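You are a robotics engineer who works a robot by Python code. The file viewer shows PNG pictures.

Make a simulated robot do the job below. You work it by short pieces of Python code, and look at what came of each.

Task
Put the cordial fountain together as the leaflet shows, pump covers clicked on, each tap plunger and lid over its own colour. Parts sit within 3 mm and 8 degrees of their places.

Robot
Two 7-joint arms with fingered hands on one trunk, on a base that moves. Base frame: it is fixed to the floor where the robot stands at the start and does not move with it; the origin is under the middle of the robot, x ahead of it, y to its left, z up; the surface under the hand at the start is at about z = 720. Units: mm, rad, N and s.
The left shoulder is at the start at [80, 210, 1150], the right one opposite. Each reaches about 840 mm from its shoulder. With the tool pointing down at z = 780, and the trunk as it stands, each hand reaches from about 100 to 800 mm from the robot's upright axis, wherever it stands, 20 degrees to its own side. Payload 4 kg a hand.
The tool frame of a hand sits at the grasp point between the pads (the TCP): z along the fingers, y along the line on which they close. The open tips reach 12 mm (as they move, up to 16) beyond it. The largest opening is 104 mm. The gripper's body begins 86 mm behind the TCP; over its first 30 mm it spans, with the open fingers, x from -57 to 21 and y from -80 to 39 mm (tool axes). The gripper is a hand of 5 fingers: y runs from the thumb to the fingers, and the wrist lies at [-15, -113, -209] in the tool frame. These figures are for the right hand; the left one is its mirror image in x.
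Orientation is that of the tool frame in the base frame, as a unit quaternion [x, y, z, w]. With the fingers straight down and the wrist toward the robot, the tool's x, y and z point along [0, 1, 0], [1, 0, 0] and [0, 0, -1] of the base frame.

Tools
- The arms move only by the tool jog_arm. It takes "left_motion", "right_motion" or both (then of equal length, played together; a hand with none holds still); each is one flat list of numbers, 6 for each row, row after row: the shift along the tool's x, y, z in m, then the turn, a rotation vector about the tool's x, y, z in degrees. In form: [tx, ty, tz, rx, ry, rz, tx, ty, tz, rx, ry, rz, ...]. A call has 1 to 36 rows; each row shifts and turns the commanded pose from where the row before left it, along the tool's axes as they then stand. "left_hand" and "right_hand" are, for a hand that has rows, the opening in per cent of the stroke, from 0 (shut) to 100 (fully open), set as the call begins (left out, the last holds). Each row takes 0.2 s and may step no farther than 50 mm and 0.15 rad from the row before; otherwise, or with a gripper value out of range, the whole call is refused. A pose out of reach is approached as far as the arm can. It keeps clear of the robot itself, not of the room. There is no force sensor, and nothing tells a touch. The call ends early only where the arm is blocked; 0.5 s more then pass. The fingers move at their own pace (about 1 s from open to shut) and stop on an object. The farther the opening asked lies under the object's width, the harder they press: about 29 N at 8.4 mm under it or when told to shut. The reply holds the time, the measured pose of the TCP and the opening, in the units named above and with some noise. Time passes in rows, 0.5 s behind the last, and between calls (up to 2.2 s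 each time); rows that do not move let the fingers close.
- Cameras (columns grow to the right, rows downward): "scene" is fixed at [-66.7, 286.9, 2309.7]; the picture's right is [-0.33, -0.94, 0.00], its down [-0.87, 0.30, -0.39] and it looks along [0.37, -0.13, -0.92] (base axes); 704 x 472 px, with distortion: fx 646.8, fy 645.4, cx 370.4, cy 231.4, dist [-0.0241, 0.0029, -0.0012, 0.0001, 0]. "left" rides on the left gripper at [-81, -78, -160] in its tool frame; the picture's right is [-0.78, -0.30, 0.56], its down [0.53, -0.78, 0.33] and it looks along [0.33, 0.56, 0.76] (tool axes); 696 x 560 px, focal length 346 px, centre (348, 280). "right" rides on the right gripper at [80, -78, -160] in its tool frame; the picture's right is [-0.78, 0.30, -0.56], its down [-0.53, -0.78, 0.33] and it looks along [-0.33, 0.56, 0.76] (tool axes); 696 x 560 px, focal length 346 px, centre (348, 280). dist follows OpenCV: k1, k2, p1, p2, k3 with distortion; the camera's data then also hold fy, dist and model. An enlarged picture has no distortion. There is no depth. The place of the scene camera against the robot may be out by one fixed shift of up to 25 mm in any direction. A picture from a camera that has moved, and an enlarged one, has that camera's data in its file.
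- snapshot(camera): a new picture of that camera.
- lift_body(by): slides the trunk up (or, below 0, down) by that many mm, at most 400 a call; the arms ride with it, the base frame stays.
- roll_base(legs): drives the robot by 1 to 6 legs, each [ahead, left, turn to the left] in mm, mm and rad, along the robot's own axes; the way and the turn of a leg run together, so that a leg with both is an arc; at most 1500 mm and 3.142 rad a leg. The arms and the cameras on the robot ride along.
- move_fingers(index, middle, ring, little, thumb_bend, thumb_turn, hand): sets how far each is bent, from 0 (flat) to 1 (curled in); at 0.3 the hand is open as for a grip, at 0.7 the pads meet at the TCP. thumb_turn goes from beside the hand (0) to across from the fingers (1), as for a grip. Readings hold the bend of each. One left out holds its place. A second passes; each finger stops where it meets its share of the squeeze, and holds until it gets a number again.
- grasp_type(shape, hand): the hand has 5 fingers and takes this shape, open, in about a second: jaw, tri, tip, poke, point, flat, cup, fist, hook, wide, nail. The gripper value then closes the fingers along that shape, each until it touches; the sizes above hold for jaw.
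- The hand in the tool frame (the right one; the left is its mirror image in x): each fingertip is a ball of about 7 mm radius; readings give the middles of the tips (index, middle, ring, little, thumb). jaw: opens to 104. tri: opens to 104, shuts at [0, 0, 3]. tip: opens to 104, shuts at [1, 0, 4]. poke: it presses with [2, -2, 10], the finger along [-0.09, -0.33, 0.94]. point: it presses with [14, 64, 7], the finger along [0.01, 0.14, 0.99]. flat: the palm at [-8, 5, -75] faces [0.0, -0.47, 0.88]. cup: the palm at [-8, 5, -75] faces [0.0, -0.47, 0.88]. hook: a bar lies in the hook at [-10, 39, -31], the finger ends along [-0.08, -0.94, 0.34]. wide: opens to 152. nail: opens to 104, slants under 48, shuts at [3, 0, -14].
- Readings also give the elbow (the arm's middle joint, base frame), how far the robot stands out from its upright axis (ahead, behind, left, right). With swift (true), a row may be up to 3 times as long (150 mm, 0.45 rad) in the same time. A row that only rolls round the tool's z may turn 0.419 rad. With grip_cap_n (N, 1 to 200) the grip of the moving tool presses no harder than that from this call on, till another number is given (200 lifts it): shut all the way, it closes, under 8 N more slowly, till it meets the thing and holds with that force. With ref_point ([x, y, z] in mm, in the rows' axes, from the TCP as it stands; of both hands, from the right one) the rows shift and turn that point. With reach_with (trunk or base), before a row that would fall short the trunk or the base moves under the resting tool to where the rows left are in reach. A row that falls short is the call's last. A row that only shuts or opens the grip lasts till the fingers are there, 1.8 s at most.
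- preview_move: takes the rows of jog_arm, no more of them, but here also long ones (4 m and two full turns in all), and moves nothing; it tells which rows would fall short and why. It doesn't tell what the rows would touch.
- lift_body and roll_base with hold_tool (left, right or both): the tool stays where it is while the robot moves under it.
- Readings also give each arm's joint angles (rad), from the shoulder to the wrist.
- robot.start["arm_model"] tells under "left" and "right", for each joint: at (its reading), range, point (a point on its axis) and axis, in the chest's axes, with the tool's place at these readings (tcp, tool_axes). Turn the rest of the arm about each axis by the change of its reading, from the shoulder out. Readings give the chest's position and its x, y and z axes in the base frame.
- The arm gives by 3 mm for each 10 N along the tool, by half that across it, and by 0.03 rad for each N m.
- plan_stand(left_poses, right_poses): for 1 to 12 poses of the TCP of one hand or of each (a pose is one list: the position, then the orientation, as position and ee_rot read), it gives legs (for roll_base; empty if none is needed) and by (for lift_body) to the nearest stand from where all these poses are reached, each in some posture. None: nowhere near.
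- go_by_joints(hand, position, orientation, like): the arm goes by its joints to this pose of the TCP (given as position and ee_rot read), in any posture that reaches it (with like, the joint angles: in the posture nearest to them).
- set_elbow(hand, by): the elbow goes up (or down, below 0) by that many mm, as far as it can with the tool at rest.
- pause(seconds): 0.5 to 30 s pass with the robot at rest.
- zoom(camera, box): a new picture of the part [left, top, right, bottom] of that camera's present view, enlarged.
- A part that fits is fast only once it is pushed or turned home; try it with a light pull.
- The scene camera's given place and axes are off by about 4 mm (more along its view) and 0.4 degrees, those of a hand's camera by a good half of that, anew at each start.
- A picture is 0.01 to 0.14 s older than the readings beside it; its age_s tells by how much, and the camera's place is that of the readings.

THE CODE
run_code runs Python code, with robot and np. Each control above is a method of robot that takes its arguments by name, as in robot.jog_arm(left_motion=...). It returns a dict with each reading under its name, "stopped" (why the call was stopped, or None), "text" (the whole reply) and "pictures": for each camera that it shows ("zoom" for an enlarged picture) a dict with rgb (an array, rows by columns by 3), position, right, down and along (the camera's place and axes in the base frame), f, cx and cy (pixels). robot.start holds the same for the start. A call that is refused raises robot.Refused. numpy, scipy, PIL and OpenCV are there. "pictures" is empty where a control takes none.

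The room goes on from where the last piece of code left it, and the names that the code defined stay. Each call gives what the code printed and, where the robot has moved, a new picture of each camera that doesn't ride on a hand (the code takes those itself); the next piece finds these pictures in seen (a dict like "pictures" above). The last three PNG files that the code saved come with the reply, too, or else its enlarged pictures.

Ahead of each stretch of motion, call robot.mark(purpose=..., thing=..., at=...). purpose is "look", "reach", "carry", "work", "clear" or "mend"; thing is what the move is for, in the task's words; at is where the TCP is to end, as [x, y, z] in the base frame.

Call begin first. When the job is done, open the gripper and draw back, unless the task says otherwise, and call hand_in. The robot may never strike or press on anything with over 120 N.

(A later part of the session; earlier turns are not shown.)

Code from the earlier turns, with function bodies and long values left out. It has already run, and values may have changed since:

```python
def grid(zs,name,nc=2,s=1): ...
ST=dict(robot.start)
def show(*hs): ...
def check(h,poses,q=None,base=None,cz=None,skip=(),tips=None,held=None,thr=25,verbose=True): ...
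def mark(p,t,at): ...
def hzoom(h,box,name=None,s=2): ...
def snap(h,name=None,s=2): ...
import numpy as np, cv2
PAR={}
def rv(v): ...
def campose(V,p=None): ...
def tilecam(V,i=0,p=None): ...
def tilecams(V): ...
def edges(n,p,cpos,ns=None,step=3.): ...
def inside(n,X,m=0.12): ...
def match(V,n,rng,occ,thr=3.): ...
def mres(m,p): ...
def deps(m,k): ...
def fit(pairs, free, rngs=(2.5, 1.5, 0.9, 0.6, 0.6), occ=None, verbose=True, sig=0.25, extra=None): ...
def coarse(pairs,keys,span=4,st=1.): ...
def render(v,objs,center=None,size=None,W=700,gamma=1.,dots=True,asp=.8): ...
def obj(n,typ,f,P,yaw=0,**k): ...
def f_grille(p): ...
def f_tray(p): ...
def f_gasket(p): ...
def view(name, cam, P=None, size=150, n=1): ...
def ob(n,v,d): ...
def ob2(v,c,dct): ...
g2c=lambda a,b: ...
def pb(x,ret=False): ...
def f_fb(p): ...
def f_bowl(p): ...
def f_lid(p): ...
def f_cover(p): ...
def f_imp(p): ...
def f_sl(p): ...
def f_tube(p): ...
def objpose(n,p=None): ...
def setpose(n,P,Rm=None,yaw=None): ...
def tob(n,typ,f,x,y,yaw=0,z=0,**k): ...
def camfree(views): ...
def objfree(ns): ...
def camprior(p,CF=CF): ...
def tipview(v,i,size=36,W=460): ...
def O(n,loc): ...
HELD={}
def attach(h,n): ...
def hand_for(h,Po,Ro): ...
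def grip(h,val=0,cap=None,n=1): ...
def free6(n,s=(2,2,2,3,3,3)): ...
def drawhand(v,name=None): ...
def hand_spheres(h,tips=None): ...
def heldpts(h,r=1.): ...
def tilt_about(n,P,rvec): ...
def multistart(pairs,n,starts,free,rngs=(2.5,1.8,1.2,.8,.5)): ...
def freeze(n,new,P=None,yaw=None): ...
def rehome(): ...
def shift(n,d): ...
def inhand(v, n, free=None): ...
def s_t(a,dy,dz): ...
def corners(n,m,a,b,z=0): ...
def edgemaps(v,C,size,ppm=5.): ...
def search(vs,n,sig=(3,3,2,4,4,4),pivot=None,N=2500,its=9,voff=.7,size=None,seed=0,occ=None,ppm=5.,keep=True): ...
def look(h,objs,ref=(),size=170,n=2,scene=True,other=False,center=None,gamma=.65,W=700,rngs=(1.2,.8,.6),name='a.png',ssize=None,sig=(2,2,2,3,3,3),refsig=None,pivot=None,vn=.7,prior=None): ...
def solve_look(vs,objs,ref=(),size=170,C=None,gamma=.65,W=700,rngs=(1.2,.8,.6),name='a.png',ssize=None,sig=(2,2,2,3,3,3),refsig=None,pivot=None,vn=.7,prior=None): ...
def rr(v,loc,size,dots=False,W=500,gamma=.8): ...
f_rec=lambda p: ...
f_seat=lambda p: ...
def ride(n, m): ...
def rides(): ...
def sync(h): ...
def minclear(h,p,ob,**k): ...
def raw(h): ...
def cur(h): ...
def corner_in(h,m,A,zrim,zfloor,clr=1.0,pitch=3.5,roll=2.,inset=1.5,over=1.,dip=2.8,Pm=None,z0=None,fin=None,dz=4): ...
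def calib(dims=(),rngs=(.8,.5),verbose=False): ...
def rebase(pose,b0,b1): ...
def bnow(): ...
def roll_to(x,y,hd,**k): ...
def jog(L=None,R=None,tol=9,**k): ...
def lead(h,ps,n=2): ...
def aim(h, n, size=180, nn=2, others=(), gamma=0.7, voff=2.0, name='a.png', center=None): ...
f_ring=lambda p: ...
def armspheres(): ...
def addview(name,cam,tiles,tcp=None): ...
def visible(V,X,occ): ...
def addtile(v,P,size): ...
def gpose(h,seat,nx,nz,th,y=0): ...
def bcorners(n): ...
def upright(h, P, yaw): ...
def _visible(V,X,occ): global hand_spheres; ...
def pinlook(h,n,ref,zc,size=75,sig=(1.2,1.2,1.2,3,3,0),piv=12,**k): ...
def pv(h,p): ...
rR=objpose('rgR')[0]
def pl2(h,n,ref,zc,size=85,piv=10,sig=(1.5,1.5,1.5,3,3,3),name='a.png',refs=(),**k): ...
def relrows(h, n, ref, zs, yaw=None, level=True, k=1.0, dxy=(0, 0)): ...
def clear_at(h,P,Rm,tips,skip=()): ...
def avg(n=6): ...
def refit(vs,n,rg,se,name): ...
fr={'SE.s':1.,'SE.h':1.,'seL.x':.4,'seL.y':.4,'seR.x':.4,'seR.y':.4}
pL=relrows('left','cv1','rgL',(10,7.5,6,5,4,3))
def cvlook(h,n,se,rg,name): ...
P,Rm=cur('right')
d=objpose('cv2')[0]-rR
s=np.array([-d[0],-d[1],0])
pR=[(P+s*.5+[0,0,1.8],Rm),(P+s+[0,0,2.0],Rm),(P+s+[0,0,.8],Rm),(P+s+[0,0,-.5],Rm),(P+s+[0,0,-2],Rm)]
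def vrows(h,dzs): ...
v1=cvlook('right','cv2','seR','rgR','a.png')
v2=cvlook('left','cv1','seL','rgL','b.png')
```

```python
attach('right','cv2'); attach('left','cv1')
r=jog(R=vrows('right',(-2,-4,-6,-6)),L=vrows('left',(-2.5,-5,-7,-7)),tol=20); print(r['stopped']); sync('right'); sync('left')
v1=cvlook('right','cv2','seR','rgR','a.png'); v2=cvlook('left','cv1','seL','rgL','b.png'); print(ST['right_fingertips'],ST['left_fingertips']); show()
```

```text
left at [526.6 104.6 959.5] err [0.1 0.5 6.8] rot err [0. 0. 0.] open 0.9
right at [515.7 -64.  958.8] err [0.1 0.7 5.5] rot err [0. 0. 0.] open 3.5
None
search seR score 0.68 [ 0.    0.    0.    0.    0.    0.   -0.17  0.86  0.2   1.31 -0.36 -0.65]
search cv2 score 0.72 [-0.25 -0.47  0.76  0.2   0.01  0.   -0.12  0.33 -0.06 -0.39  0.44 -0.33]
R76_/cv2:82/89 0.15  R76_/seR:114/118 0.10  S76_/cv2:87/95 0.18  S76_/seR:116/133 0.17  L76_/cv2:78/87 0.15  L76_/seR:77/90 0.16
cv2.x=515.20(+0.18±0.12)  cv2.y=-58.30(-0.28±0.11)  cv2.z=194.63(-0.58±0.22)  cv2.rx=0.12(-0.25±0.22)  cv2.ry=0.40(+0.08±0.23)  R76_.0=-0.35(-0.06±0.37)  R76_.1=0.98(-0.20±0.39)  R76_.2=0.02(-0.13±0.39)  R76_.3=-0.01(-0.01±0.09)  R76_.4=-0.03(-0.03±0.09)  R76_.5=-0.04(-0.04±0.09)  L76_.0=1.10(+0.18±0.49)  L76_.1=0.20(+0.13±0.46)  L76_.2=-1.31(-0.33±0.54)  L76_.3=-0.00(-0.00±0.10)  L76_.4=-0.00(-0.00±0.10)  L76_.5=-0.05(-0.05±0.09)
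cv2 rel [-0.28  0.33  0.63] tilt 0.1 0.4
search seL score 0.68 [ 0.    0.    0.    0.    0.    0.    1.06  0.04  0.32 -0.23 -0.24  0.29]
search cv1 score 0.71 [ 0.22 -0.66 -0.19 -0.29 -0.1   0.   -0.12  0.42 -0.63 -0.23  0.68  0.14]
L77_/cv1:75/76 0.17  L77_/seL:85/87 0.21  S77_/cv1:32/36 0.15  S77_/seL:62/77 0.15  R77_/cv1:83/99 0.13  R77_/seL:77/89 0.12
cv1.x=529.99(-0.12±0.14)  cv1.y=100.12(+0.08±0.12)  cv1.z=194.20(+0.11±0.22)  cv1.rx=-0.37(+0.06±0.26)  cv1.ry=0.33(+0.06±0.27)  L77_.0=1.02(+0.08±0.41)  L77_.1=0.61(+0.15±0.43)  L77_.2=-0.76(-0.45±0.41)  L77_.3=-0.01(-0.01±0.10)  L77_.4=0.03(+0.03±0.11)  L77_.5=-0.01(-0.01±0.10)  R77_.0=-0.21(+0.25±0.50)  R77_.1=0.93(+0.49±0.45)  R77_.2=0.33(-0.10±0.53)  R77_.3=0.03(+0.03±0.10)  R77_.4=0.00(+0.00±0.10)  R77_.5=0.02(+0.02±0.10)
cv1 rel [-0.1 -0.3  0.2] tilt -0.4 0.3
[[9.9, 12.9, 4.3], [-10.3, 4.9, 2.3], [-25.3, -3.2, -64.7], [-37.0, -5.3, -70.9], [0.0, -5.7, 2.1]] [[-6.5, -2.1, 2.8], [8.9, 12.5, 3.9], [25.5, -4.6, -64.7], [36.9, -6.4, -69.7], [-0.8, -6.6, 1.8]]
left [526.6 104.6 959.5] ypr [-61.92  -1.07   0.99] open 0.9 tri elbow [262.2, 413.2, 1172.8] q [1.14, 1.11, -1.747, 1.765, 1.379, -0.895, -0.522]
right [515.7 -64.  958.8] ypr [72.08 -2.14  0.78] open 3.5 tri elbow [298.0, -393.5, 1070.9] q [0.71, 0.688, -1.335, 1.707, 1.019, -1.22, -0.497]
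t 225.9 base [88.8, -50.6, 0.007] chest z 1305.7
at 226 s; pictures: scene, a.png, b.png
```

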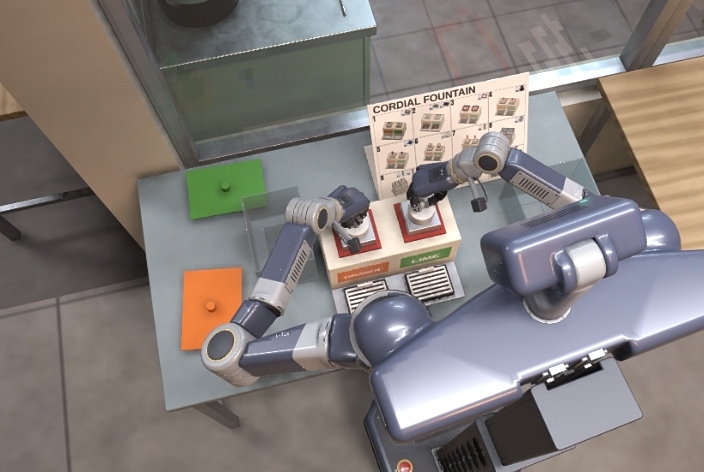

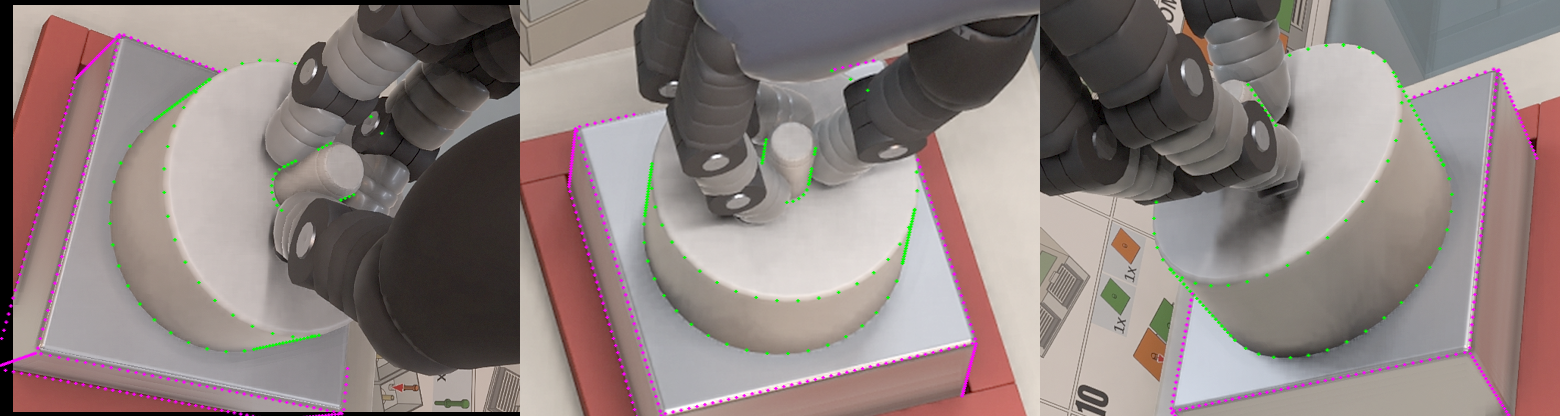

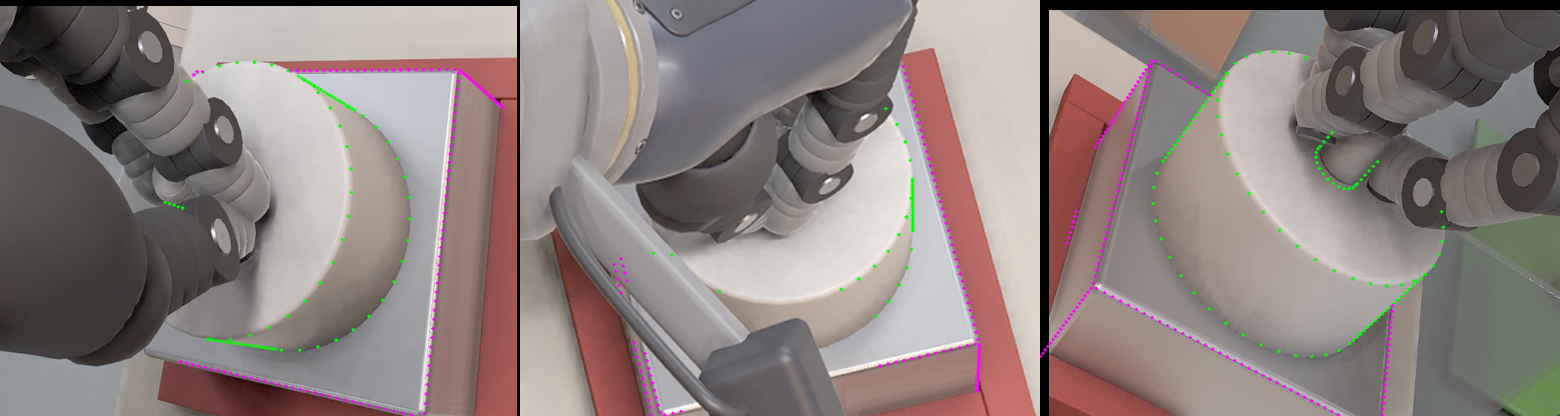

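```python
r=jog(R=vrows('right',(5,9,11.5,13,13)),L=vrows('left',(5,9,11.5,13,13)),tol=20); print(r['stopped'])
v1=cvlook('right','cv2','seR','rgR','a.png'); v2=cvlook('left','cv1','seL','rgL','b.png'); print(ST['right_fingertips'],ST['left_fingertips']); show()
```

```text
left at [527.9 106.1 960.3] err [  1.3   1.5 -12.2] rot err [0. 0. 0.] open 0.0
right at [515.8 -64.6 960. ] err [  0.1  -0.6 -11.8] rot err [0. 0. 0.] open 2.6
None
search seR score 0.68 [ 0.    0.    0.    0.    0.    0.   -0.78  0.71 -0.54  1.08 -0.02  0.18]
search cv2 score 0.70 [-0.06  0.16  0.56  0.28 -0.16  0.   -0.08  0.2   0.08 -0.29  0.37 -0.59]
R78_/cv2:85/91 0.16  R78_/seR:114/118 0.11  S78_/cv2:94/98 0.20  S78_/seR:118/134 0.16  L78_/cv2:87/97 0.16  L78_/seR:76/90 0.16
cv2.x=515.26(+0.06±0.12)  cv2.y=-58.30(-0.26±0.11)  cv2.z=194.67(-0.52±0.22)  cv2.rx=0.15(-0.25±0.21)  cv2.ry=0.34(+0.10±0.22)  R78_.0=-1.17(-0.31±0.38)  R78_.1=0.75(-0.16±0.39)  R78_.2=-0.17(+0.29±0.39)  R78_.3=-0.01(-0.01±0.09)  R78_.4=-0.05(-0.05±0.09)  R78_.5=-0.06(-0.06±0.09)  L78_.0=0.95(+0.16±0.49)  L78_.1=0.34(-0.02±0.45)  L78_.2=-0.78(-0.37±0.54)  L78_.3=-0.01(-0.01±0.10)  L78_.4=-0.00(-0.00±0.10)  L78_.5=-0.04(-0.04±0.09)
cv2 rel [-0.22  0.33  0.67] tilt 0.1 0.3
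search seL score 0.69 [ 0.    0.    0.    0.    0.    0.    0.86  0.27  0.84 -0.75  0.62  0.26]
search cv1 score 0.75 [-0.19 -0.02  0.73  0.03  0.07  0.   -0.15  0.41 -0.49 -0.3   0.34  0.25]
L79_/cv1:73/75 0.15  L79_/seL:84/86 0.20  S79_/cv1:34/36 0.14  S79_/seL:64/78 0.16  R79_/cv1:83/103 0.15  R79_/seL:81/94 0.13
cv1.x=529.97(+0.19±0.14)  cv1.y=100.14(+0.04±0.12)  cv1.z=194.25(-0.68±0.23)  cv1.rx=-0.29(+0.05±0.26)  cv1.ry=0.39(-0.01±0.27)  L79_.0=0.72(+0.02±0.41)  L79_.1=0.78(+0.10±0.43)  L79_.2=-0.14(-0.49±0.41)  L79_.3=-0.00(-0.00±0.10)  L79_.4=0.02(+0.02±0.11)  L79_.5=0.00(+0.00±0.10)  R79_.0=-0.85(+0.19±0.50)  R79_.1=0.87(-0.09±0.45)  R79_.2=0.25(-0.26±0.53)  R79_.3=-0.00(-0.00±0.10)  R79_.4=0.01(+0.01±0.10)  R79_.5=-0.00(-0.00±0.09)
cv1 rel [-0.12 -0.27  0.25] tilt -0.3 0.4
[[8.4, 13.2, 5.2], [-9.9, 4.8, 2.0], [-25.3, -3.2, -64.7], [-37.0, -5.3, -70.9], [0.0, -5.7, 2.1]] [[-7.9, -2.2, 2.1], [8.1, 11.5, 4.0], [25.5, -4.6, -64.7], [36.9, -6.4, -69.7], [-0.8, -6.6, 1.8]]
left [527.9 106.1 960.3] ypr [-61.98  -0.98   0.98] open 0.0 tri elbow [262.2, 413.2, 1172.8] q [1.14, 1.114, -1.74, 1.775, 1.382, -0.908, -0.517]
right [515.8 -64.6 960. ] ypr [72.1  -2.02  0.89] open 2.6 tri elbow [299.4, -393.6, 1071.3] q [0.707, 0.693, -1.33, 1.714, 1.023, -1.237, -0.489]
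t 227.0 base [88.7, -50.6, 0.007] chest z 1306.4
at 227 s; pictures: scene, a.png, b.png
```

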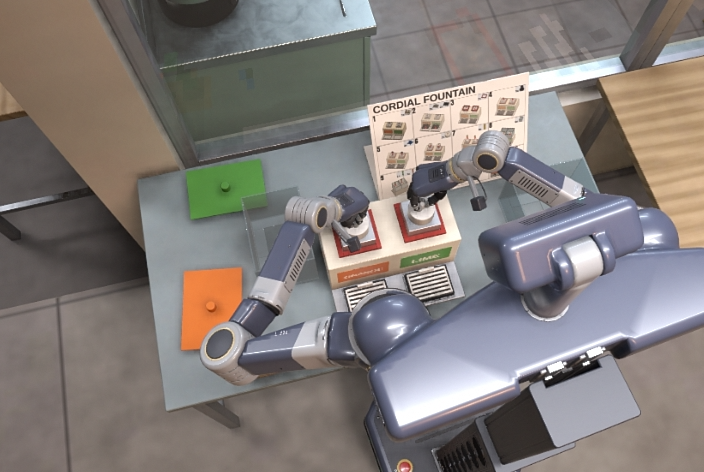

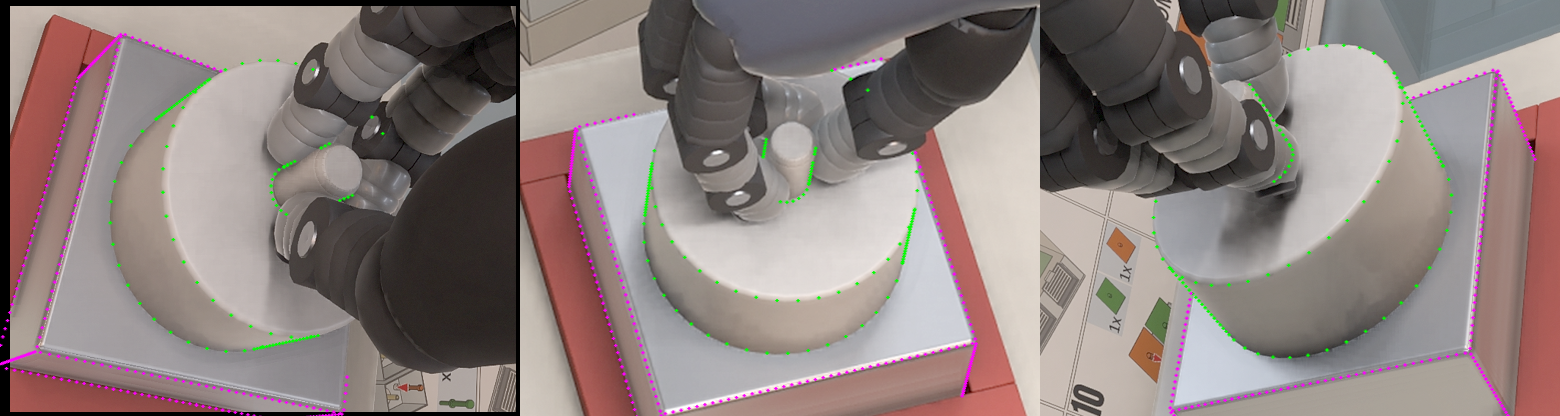

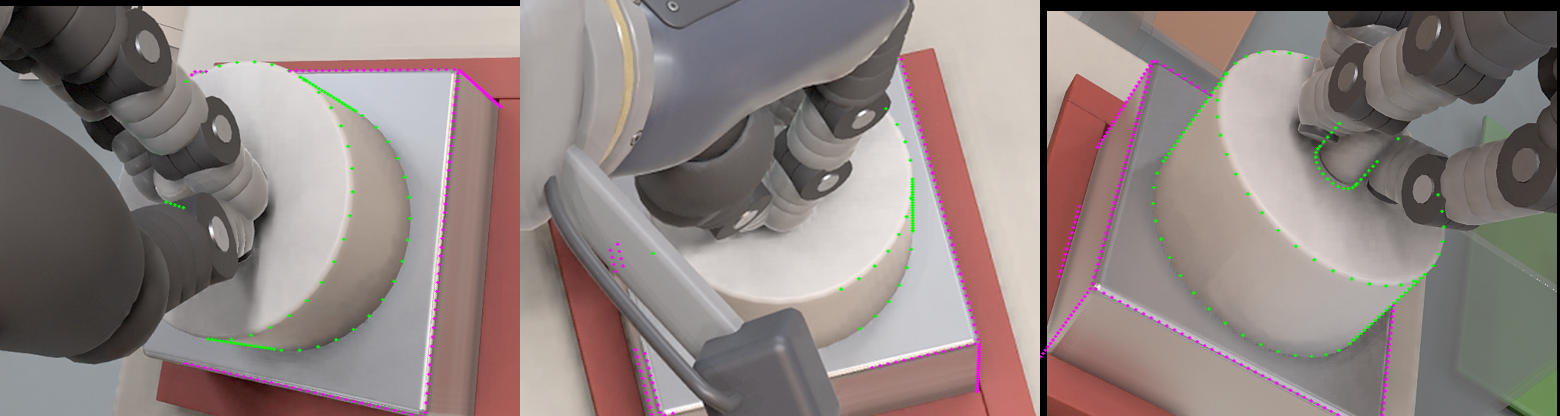

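```python
r=jog(R=vrows('right',(1.5,3,3)),L=vrows('left',(-1,-2,-2)),tol=20); print(r['stopped'])
v1=cvlook('right','cv2','seR','rgR','a.png'); print(ST['right_fingertips'],ST['left_fingertips']); show()
```

```text
left at [528.  105.7 960. ] err [ 0.1 -0.4  1.7] rot err [0. 0. 0.] open 0.0
right at [514.8 -63.6 962.6] err [-1.   1.  -0.4] rot err [0. 0. 0.] open 2.1
None
search seR score 0.66 [ 0.    0.    0.    0.    0.    0.   -0.12 -0.    0.27  1.31  0.62 -0.69]
search cv2 score 0.56 [ 0.97 -0.06  4.52 -2.7  -0.74  0.   -0.05  0.23  0.24 -0.22  0.12 -0.35]
R80_/cv2:81/85 0.18  R80_/seR:115/120 0.18  S80_/cv2:79/95 0.23  S80_/seR:119/133 0.16  L80_/cv2:75/86 0.16  L80_/seR:85/92 0.19
cv2.x=516.53(+0.05±0.13)  cv2.y=-59.40(-0.09±0.12)  cv2.z=199.55(+0.33±0.23)  cv2.rx=-2.75(-0.20±0.23)  cv2.ry=-0.68(-0.28±0.24)  R80_.0=-0.08(+0.09±0.39)  R80_.1=0.22(-0.01±0.41)  R80_.2=-0.08(-0.59±0.39)  R80_.3=-0.00(-0.00±0.10)  R80_.4=-0.01(-0.01±0.09)  R80_.5=-0.00(-0.00±0.10)  L80_.0=1.20(+0.11±0.49)  L80_.1=0.37(-0.36±0.44)  L80_.2=-1.17(-0.13±0.52)  L80_.3=0.00(+0.00±0.10)  L80_.4=-0.05(-0.05±0.09)  L80_.5=-0.03(-0.03±0.09)
cv2 rel [ 1.06 -0.77  5.55] tilt -2.7 -0.7
[[9.7, 12.9, 4.1], [-9.9, 4.8, 2.0], [-25.3, -3.2, -64.7], [-37.0, -5.3, -70.9], [-0.9, -4.1, 1.8]] [[-7.9, -2.2, 2.1], [8.1, 11.5, 4.0], [25.5, -4.6, -64.7], [36.9, -6.4, -69.7], [-0.2, -5.0, 3.5]]
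left [528.  105.7 960. ] ypr [-61.99  -1.01   0.96] open 0.0 tri elbow [258.6, 414.3, 1174.6] q [1.141, 1.11, -1.742, 1.773, 1.382, -0.904, -0.52]
right [514.8 -63.6 962.6] ypr [72.12 -2.    0.85] open 2.1 tri elbow [299.7, -395.9, 1070.9] q [0.703, 0.698, -1.325, 1.721, 1.023, -1.241, -0.482]
t 228.7 base [88.8, -50.6, 0.007] chest z 1306.7
at 229 s; pictures: scene, a.png
```

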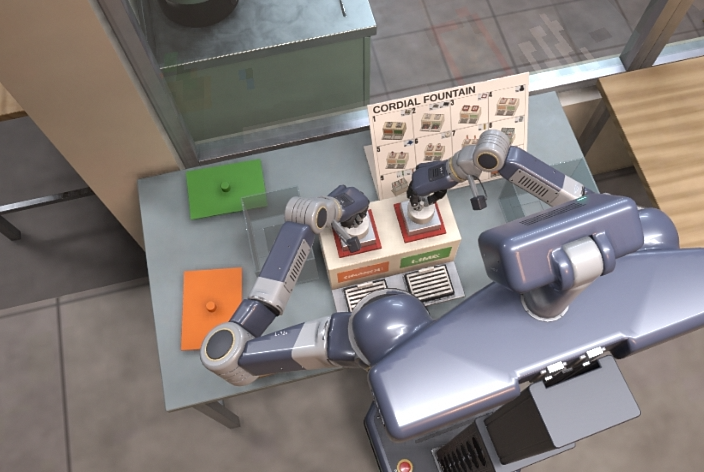

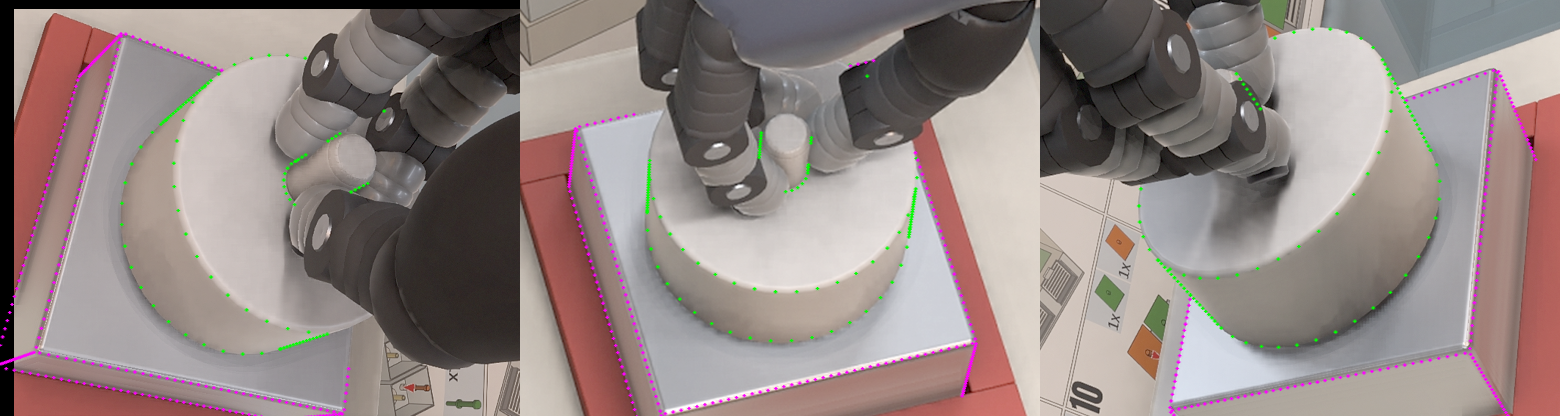

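```python
mark('mend','pump cover',cur('right')[0]+[0,0,12])
pR=relrows('right','cv2','rgR',(8,12,15.5,17))
r=jog(R=pR,L=vrows('left',(1.5,3,4,4)),tol=20); sync('right')
v1=pl2('right','cv2','rgR',25,size=120,piv=40,name='a.png',sig=(1.5,1.5,1.5,2,2,0),refs=['seR']); v2=cvlook('left','cv1','seL','rgL','b.png'); print(ST['right_fingertips'],ST['left_fingertips']); show()
```

```text
left at [528.  106.  960.7] err [ 0.   0.3 -3.3] rot err [0. 0. 0.] open 0.0
right at [514.9 -66.7 974. ] err [ 0.64 -1.76  0.18] rot err [-0.06 -0.24  0.01] open 2.1
search rgR score 0.65 [ 0.    0.    0.    0.    0.    0.   -1.56 -0.35 -0.66  0.66  0.73 -1.1 ]
search seR score 0.58 [ 0.    0.    0.    0.    0.    0.   -0.02 -0.2   0.75  0.24 -0.15  1.53]
search cv2 score 0.69 [-0.06  1.28 -0.95  0.25 -0.27  0.    0.15  0.64 -0.31 -0.41  0.24 -0.37]
R81_/cv2:80/86 0.16  R81_/rgR:17/22 0.31  R81_/seR:89/95 0.11  S81_/cv2:91/98 0.17  S81_/rgR:22/26 0.23  S81_/seR:106/122 0.13  L81_/cv2:84/97 0.16  L81_/rgR:49/49 0.23  L81_/seR:57/70 0.14
cv2.x=516.44(+0.13±0.12)  cv2.y=-58.97(-0.01±0.11)  cv2.z=209.77(-0.46±0.22)  cv2.rx=0.22(-0.01±0.22)  cv2.ry=-0.45(-0.10±0.23)  R81_.0=-1.43(-0.00±0.40)  R81_.1=0.24(+0.15±0.42)  R81_.2=-0.99(-0.78±0.45)  R81_.3=-0.00(-0.00±0.10)  R81_.4=-0.03(-0.03±0.09)  R81_.5=-0.05(-0.05±0.10)  L81_.0=0.39(-0.09±0.51)  L81_.1=1.50(+0.68±0.46)  L81_.2=0.23(+0.17±0.55)  L81_.3=0.01(+0.01±0.10)  L81_.4=0.03(+0.03±0.10)  L81_.5=-0.00(-0.00±0.10)
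cv2 bottom rel [ 0.96 -0.34 15.77] tilt 0.2 -0.5 yaw 7.2
search seL score 0.71 [ 0.    0.    0.    0.    0.    0.    0.22  1.47 -0.23 -1.78 -0.17 -0.27]
search cv1 score 0.78 [ 0.08  0.04 -0.21 -0.15 -0.05  0.    0.23  0.36  0.21  0.39  0.03 -0.13]
L82_/cv1:72/74 0.16  L82_/seL:84/86 0.12  S82_/cv1:31/34 0.17  S82_/seL:62/78 0.16  R82_/cv1:85/104 0.14  R82_/seL:96/107 0.12
cv1.x=529.97(-0.10±0.13)  cv1.y=99.93(-0.19±0.12)  cv1.z=194.24(+0.20±0.22)  cv1.rx=-0.42(+0.03±0.27)  cv1.ry=0.30(-0.04±0.27)  L82_.0=0.41(-0.04±0.41)  L82_.1=1.72(-0.11±0.43)  L82_.2=-0.12(-0.10±0.39)  L82_.3=-0.03(-0.03±0.10)  L82_.4=0.03(+0.03±0.11)  L82_.5=-0.03(-0.03±0.10)  R82_.0=-1.06(+0.34±0.51)  R82_.1=0.27(+0.42±0.45)  R82_.2=-0.80(-0.40±0.52)  R82_.3=0.02(+0.02±0.10)  R82_.4=0.04(+0.04±0.09)  R82_.5=0.00(+0.00±0.09)
cv1 rel [-0.12 -0.48  0.24] tilt -0.4 0.3
[[9.7, 12.9, 4.1], [-9.9, 4.8, 2.0], [-25.3, -3.2, -64.7], [-37.0, -5.3, -70.9], [-0.9, -4.1, 1.8]] [[-7.9, -2.2, 2.1], [8.1, 11.5, 4.0], [25.5, -4.6, -64.7], [36.9, -6.4, -69.7], [-0.2, -5.0, 3.5]]
left [528.  106.  960.7] ypr [-62.03  -0.93   0.89] open 0.0 tri elbow [257.9, 414.7, 1174.9] q [1.14, 1.114, -1.738, 1.775, 1.381, -0.909, -0.515]
right [514.9 -66.7 974. ] ypr [72.05 -4.41  2.26] open 2.1 tri elbow [293.8, -395.3, 1071.6] q [0.733, 0.689, -1.3, 1.735, 1.077, -1.246, -0.511]
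t 229.7 base [88.8, -50.6, 0.007] chest z 1306.6
at 230 s; pictures: scene, a.png, b.png
```

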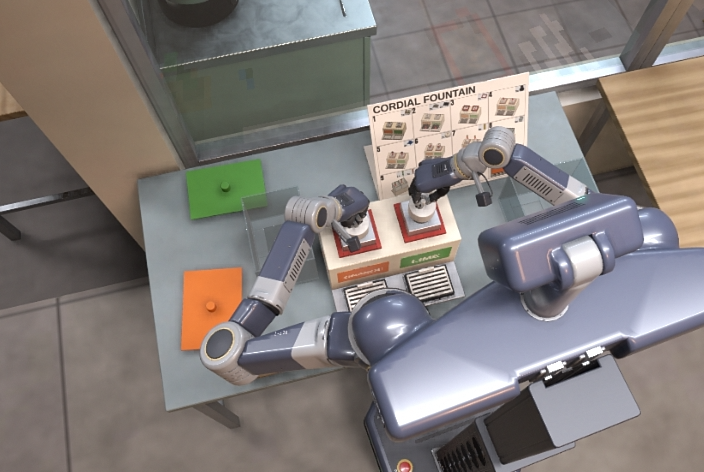

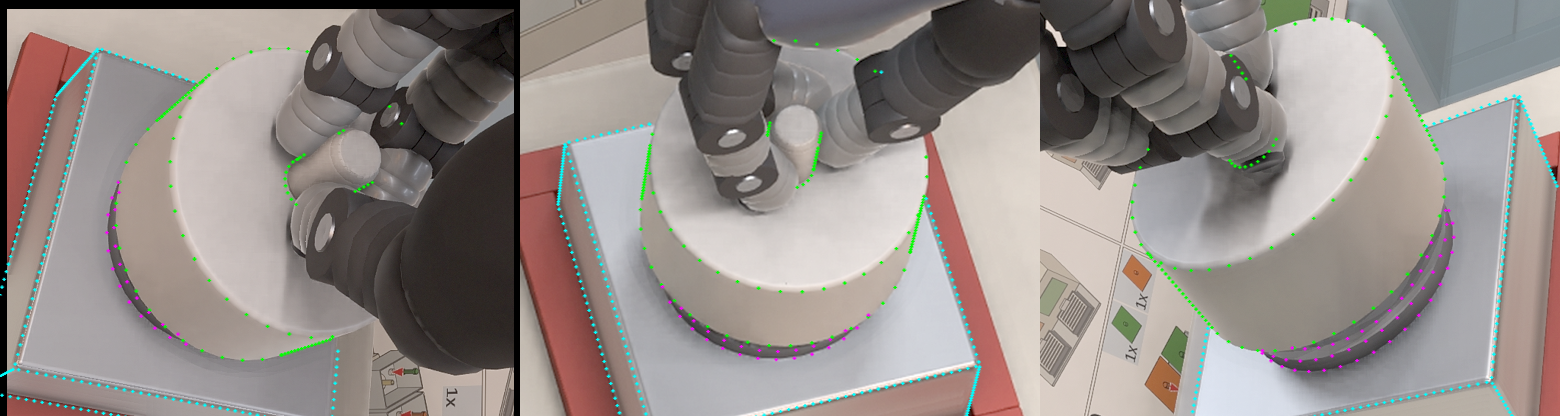

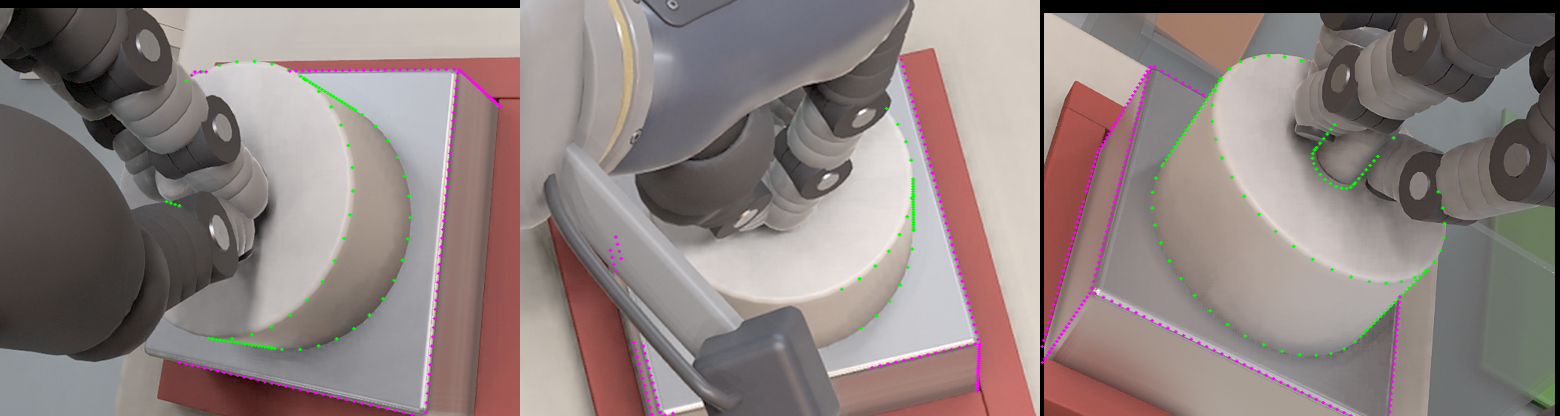

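```python
refit(v1,'cv2','rgR','seR','c.png')
pR=relrows('right','cv2','rgR',(11.5,8,6,4.8,3.8,3))
r=jog(R=pR,L=vrows('left',(-2.5,-4,-4,-4,-4,-4)),lh=30,tol=20); sync('right'); HELD.pop('left',None)
v1=cvlook('right','cv2','seR','rgR','a.png'); print(ST['right_fingertips'],ST['left_fingertips']); show()
```

```text
R81_/cv2:82/85 0.18  R81_/rgR:17/20 0.16  S81_/cv2:90/98 0.17  S81_/rgR:23/27 0.25  L81_/cv2:86/98 0.18  L81_/rgR:47/50 0.14
cv2.x=516.55(+0.11±0.16)  cv2.y=-59.11(-0.14±0.13)  cv2.z=209.35(-0.42±0.28)  cv2.rx=0.24(+0.02±0.21)  cv2.ry=-0.44(+0.02±0.23)  R81_.0=-1.30(+0.13±0.40)  R81_.1=0.09(-0.15±0.39)  R81_.2=-1.52(-0.53±0.62)  R81_.3=-0.01(-0.00±0.09)  R81_.4=-0.02(+0.02±0.09)  R81_.5=-0.06(-0.00±0.10)  L81_.0=0.52(+0.13±0.48)  L81_.1=1.41(-0.09±0.50)  L81_.2=-0.04(-0.27±0.58)  L81_.3=0.02(+0.01±0.09)  L81_.4=0.05(+0.02±0.09)  L81_.5=0.00(+0.00±0.10)
cv2 [ 1.07 -0.48 15.35]
left at [526.7 103.9 960.3] err [-1.3 -2.1  3.6] rot err [0. 0. 0.] open 30.8
right at [514.1 -64.7 962.2] err [-0.08  1.33  0.51] rot err [ 0.24 -0.44  0.  ] open 1.2
search seR score 0.68 [ 0.    0.    0.    0.    0.    0.    0.12 -1.15  0.4   0.79  0.14 -0.04]
search cv2 score 0.65 [-0.73 -0.68  0.74 -1.67 -1.55  0.   -0.28  0.71 -0.35 -0.25 -0.14 -0.64]
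R83_/cv2:70/82 0.15  R83_/seR:109/119 0.13  S83_/cv2:90/97 0.22  S83_/seR:118/135 0.17  L83_/cv2:81/96 0.13  L83_/seR:72/90 0.22
cv2.x=515.40(+0.23±0.12)  cv2.y=-58.70(-0.13±0.12)  cv2.z=197.73(-0.52±0.22)  cv2.rx=-1.79(-0.11±0.22)  cv2.ry=-1.54(-0.04±0.23)  R83_.0=-0.05(+0.11±0.39)  R83_.1=-0.08(+0.36±0.40)  R83_.2=-0.89(-0.94±0.43)  R83_.3=-0.07(-0.07±0.10)  R83_.4=-0.09(-0.09±0.10)  R83_.5=-0.02(-0.02±0.10)  L83_.0=0.68(+0.13±0.49)  L83_.1=-0.05(-0.06±0.45)  L83_.2=-1.04(-0.36±0.53)  L83_.3=0.02(+0.02±0.10)  L83_.4=0.01(+0.01±0.10)  L83_.5=0.00(+0.00±0.09)
cv2 rel [-0.07 -0.07  3.73] tilt -1.8 -1.5
[[9.7, 12.9, 4.1], [-8.5, 3.5, 2.2], [-25.3, -3.2, -64.7], [-37.0, -5.3, -70.9], [-0.2, -4.2, 1.5]] [[-8.8, 23.8, 4.6], [8.3, 22.2, 4.3], [24.9, -6.8, -54.9], [35.8, -8.8, -60.6], [0.5, -24.1, 3.1]]
left [526.7 103.9 960.3] ypr [-62.05  -0.97   0.9 ] open 30.8 tri elbow [260.8, 415.7, 1174.3] q [1.138, 1.11, -1.74, 1.773, 1.379, -0.906, -0.515]
right [514.1 -64.7 962.2] ypr [72.   -4.03  2.64] open 1.2 tri elbow [294.8, -393.0, 1066.2] q [0.73, 0.67, -1.314, 1.709, 1.065, -1.234, -0.525]
t 232.0 base [88.8, -50.6, 0.007] chest z 1306.7
at 232 s; pictures: scene, c.png, a.png
```

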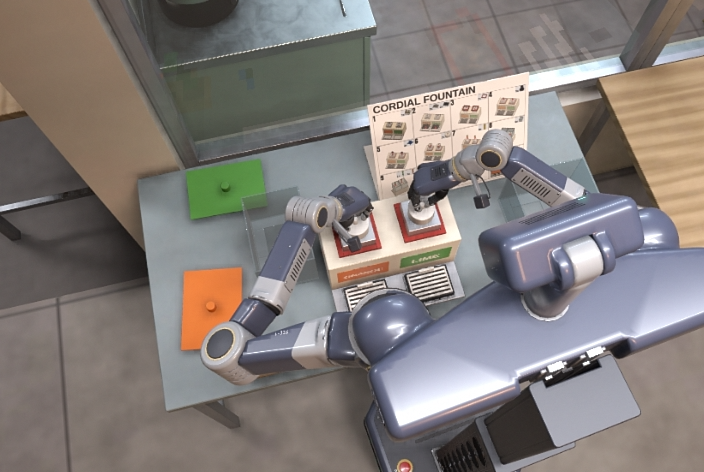

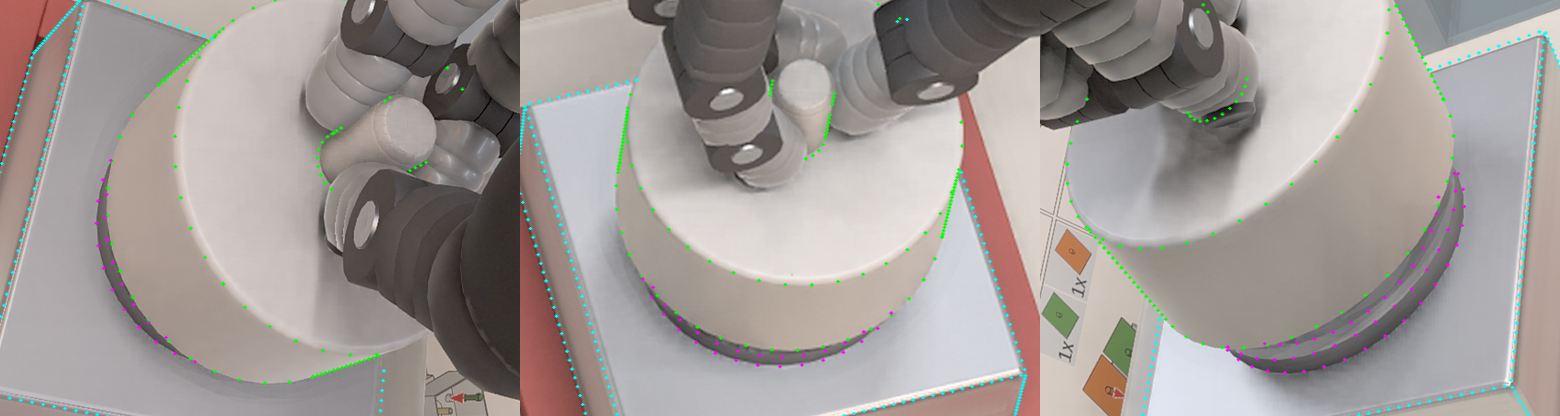

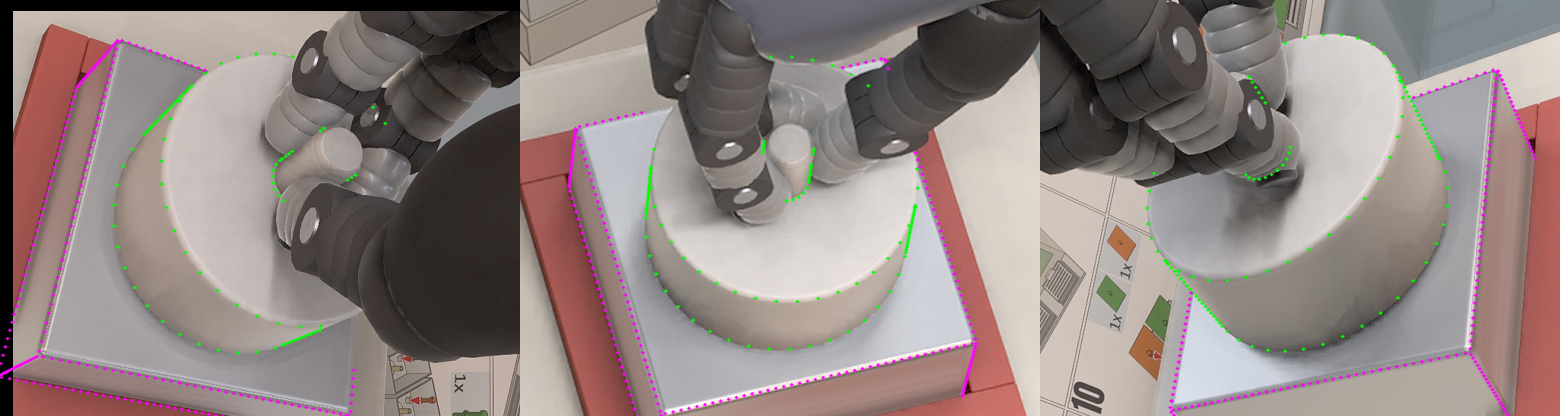

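```python
view('Lz_','left',rR+[-15,20,3],70,1); view('Rz_','right',rR+[-20,-15,3],70,1)
for v,w in(('Lz_','L83_'),('Rz_','R83_')):
    for i in range(6): PAR[f'{v}.{i}']=PAR[f'{w}.{i}']
grid([render('Lz_',[],W=780,gamma=.5,center=rR+[-15,20,3],size=70),render('Rz_',[],W=780,gamma=.5,center=rR+[-20,-15,3],size=70),
render('Lz_',['cv2','seR'],W=780,gamma=.5,center=rR+[-15,20,3],size=70),render('Rz_',['cv2','seR'],W=780,gamma=.5,center=rR+[-20,-15,3],size=70)],'a.png',nc=2)
```

```text
at 232 s; pictures: a.png
```

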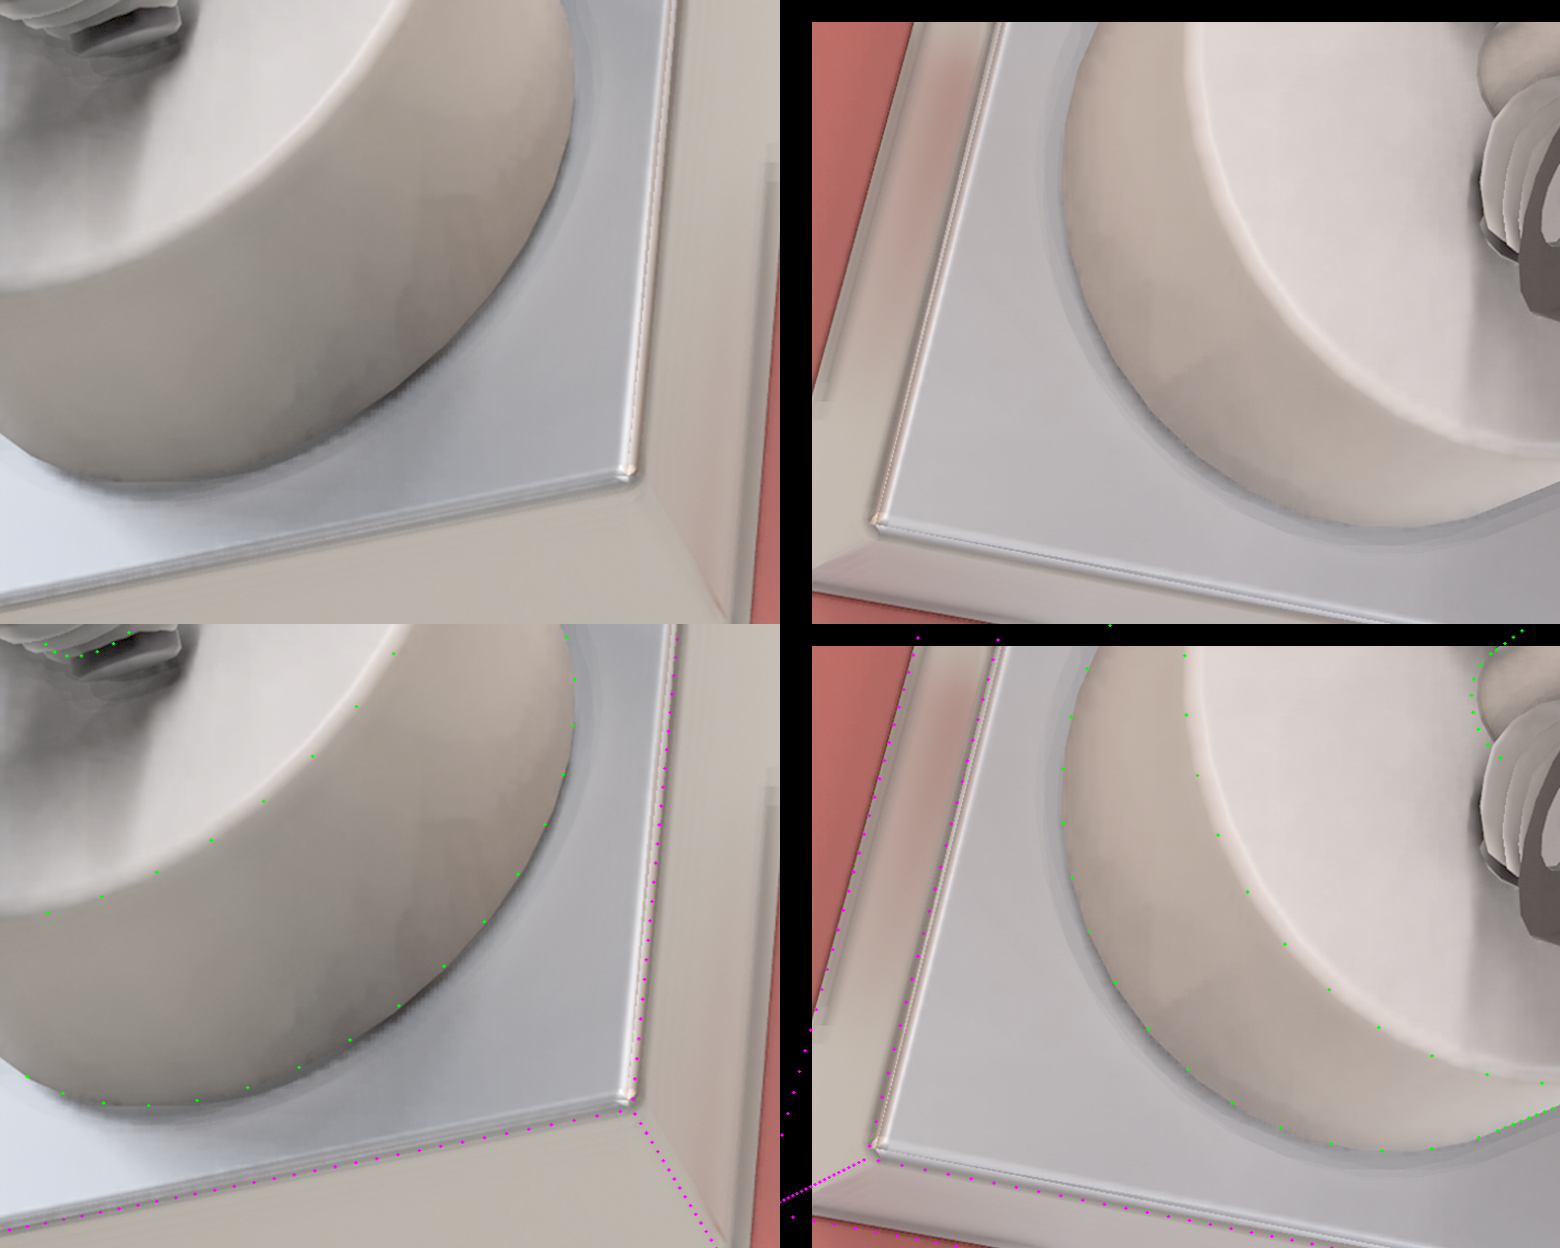

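```python
mark('work','pump cover',cur('right')[0]-[0,0,4])
attach('right','cv2')
P,Rm=cur('right'); s=np.array([.25,-.1,0])
jog(R=[(P+s+[0,0,z],Rm) for z in(-1,-2.5,-4,-5)],tol=20); sync('right')
v1=cvlook('right','cv2','seR','rgR','a.png'); print(ST['right_fingertips']); show('right')
```

```text
right at [515.4 -65.6 959.6] err [ 1.05 -0.8   2.4 ] rot err [0. 0. 0.] open 0.6
search seR score 0.67 [ 0.    0.    0.    0.    0.    0.   -0.12 -0.31  0.88  0.88 -0.12 -0.06]
search cv2 score 0.67 [-0.5   0.42  0.3   1.79  1.54  0.    0.35  0.53  0.05 -0.    0.07 -0.23]
R84_/cv2:78/88 0.17  R84_/seR:107/113 0.16  S84_/cv2:87/99 0.26  S84_/seR:120/135 0.17  L84_/cv2:84/96 0.16  L84_/seR:83/89 0.17
cv2.x=515.36(-0.25±0.12)  cv2.y=-58.53(+0.03±0.12)  cv2.z=195.60(+0.19±0.21)  cv2.rx=-0.09(-0.09±0.24)  cv2.ry=0.17(+0.10±0.24)  R84_.0=0.23(+0.00±0.39)  R84_.1=0.60(+0.38±0.40)  R84_.2=0.39(-0.54±0.44)  R84_.3=-0.08(-0.08±0.10)  R84_.4=0.01(+0.01±0.10)  R84_.5=0.03(+0.03±0.10)  L84_.0=0.78(-0.11±0.49)  L84_.1=-0.26(-0.22±0.43)  L84_.2=-0.32(-0.03±0.52)  L84_.3=0.01(+0.01±0.10)  L84_.4=-0.04(-0.04±0.09)  L84_.5=-0.03(-0.03±0.09)
cv2 rel [-0.12  0.1   1.6 ] tilt -0.1 0.2
[[8.7, 14.3, 4.6], [-8.5, 3.5, 2.2], [-25.3, -3.2, -64.7], [-37.0, -5.3, -70.9], [-0.2, -4.2, 1.5]]
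right [515.4 -65.6 959.6] ypr [72.01 -4.    2.71] open 0.6 tri elbow [294.5, -398.1, 1066.2] q [0.737, 0.677, -1.328, 1.7, 1.073, -1.22, -0.529]
t 233.3 base [88.8, -50.6, 0.007] chest z 1305.2
at 233 s; pictures: scene, a.png
```

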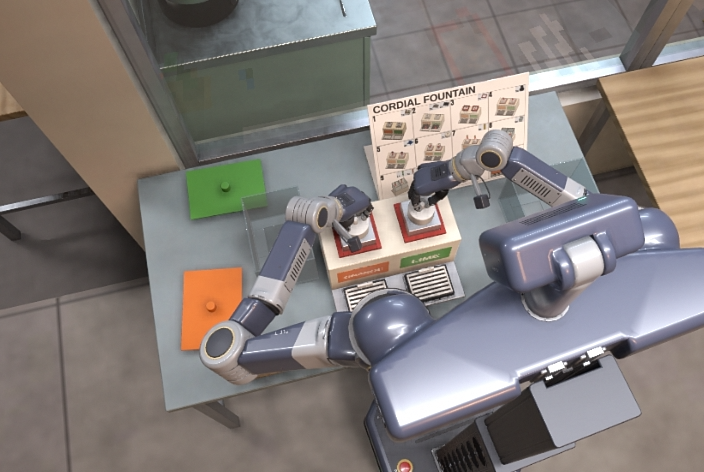

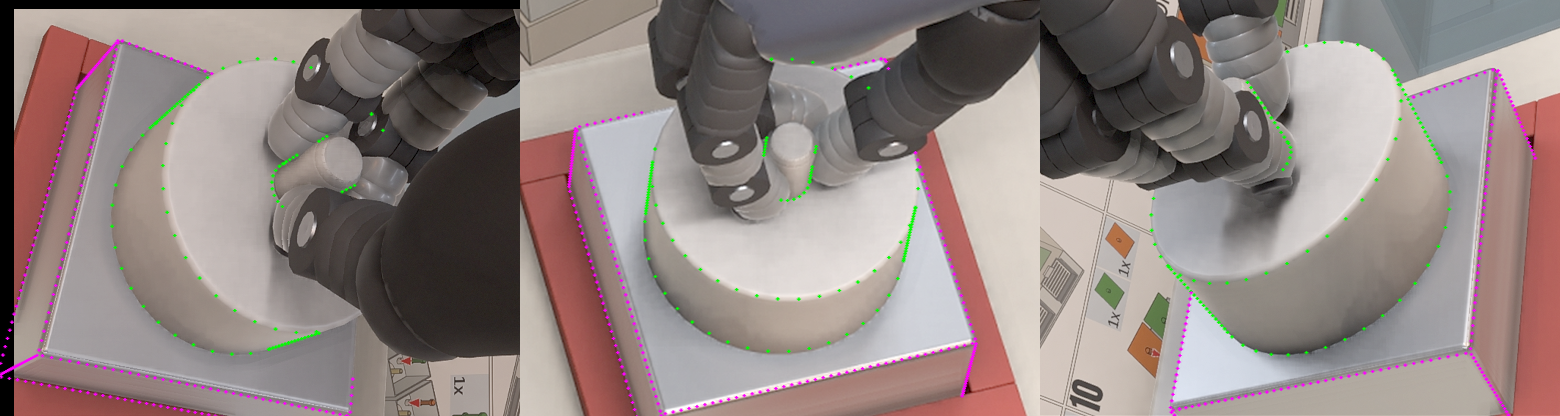

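```python
r=jog(R=vrows('right',(-2.5,-5,-8,-11,-11)),tol=20); print(r['stopped'])
v1=cvlook('right','cv2','seR','rgR','a.png'); print(ST['right_fingertips']); show('right')
```

```text
right at [514.6 -66.4 958.5] err [-0.8 -0.8  9.9] rot err [0. 0. 0.] open 2.0
None
search seR score 0.64 [ 0.    0.    0.    0.    0.    0.   -0.89  0.61  0.1   2.89  0.81 -0.02]
search cv2 score 0.70 [-0.13  0.19 -0.38  0.35 -0.06  0.   -0.05  0.61  0.45 -0.32  0.3  -0.35]
R85_/cv2:77/84 0.15  R85_/seR:102/110 0.15  S85_/cv2:93/100 0.22  S85_/seR:120/137 0.17  L85_/cv2:88/89 0.18  L85_/seR:77/92 0.15
cv2.x=515.31(+0.06±0.12)  cv2.y=-58.28(-0.06±0.11)  cv2.z=194.69(-0.54±0.21)  cv2.rx=0.19(-0.07±0.22)  cv2.ry=0.22(+0.12±0.22)  R85_.0=-1.07(-0.13±0.38)  R85_.1=1.30(+0.07±0.39)  R85_.2=0.55(+0.01±0.42)  R85_.3=-0.02(-0.02±0.10)  R85_.4=-0.04(-0.04±0.09)  R85_.5=-0.04(-0.04±0.10)  L85_.0=2.63(+0.06±0.49)  L85_.1=1.28(+0.17±0.46)  L85_.2=-0.88(-0.50±0.54)  L85_.3=0.01(+0.01±0.10)  L85_.4=-0.01(-0.01±0.10)  L85_.5=-0.02(-0.02±0.09)
cv2 rel [-0.17  0.35  0.69] tilt 0.2 0.2
[[10.1, 14.6, 5.1], [-8.7, 3.1, 0.6], [-25.3, -3.2, -64.7], [-37.0, -5.3, -70.9], [-0.2, -4.2, 1.5]]
right [514.6 -66.4 958.5] ypr [71.95 -4.17  2.62] open 2.0 tri elbow [290.6, -396.9, 1066.0] q [0.738, 0.672, -1.328, 1.695, 1.072, -1.211, -0.539]
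t 234.4 base [88.7, -50.6, 0.007] chest z 1305.1
at 234 s; pictures: scene, a.png
```

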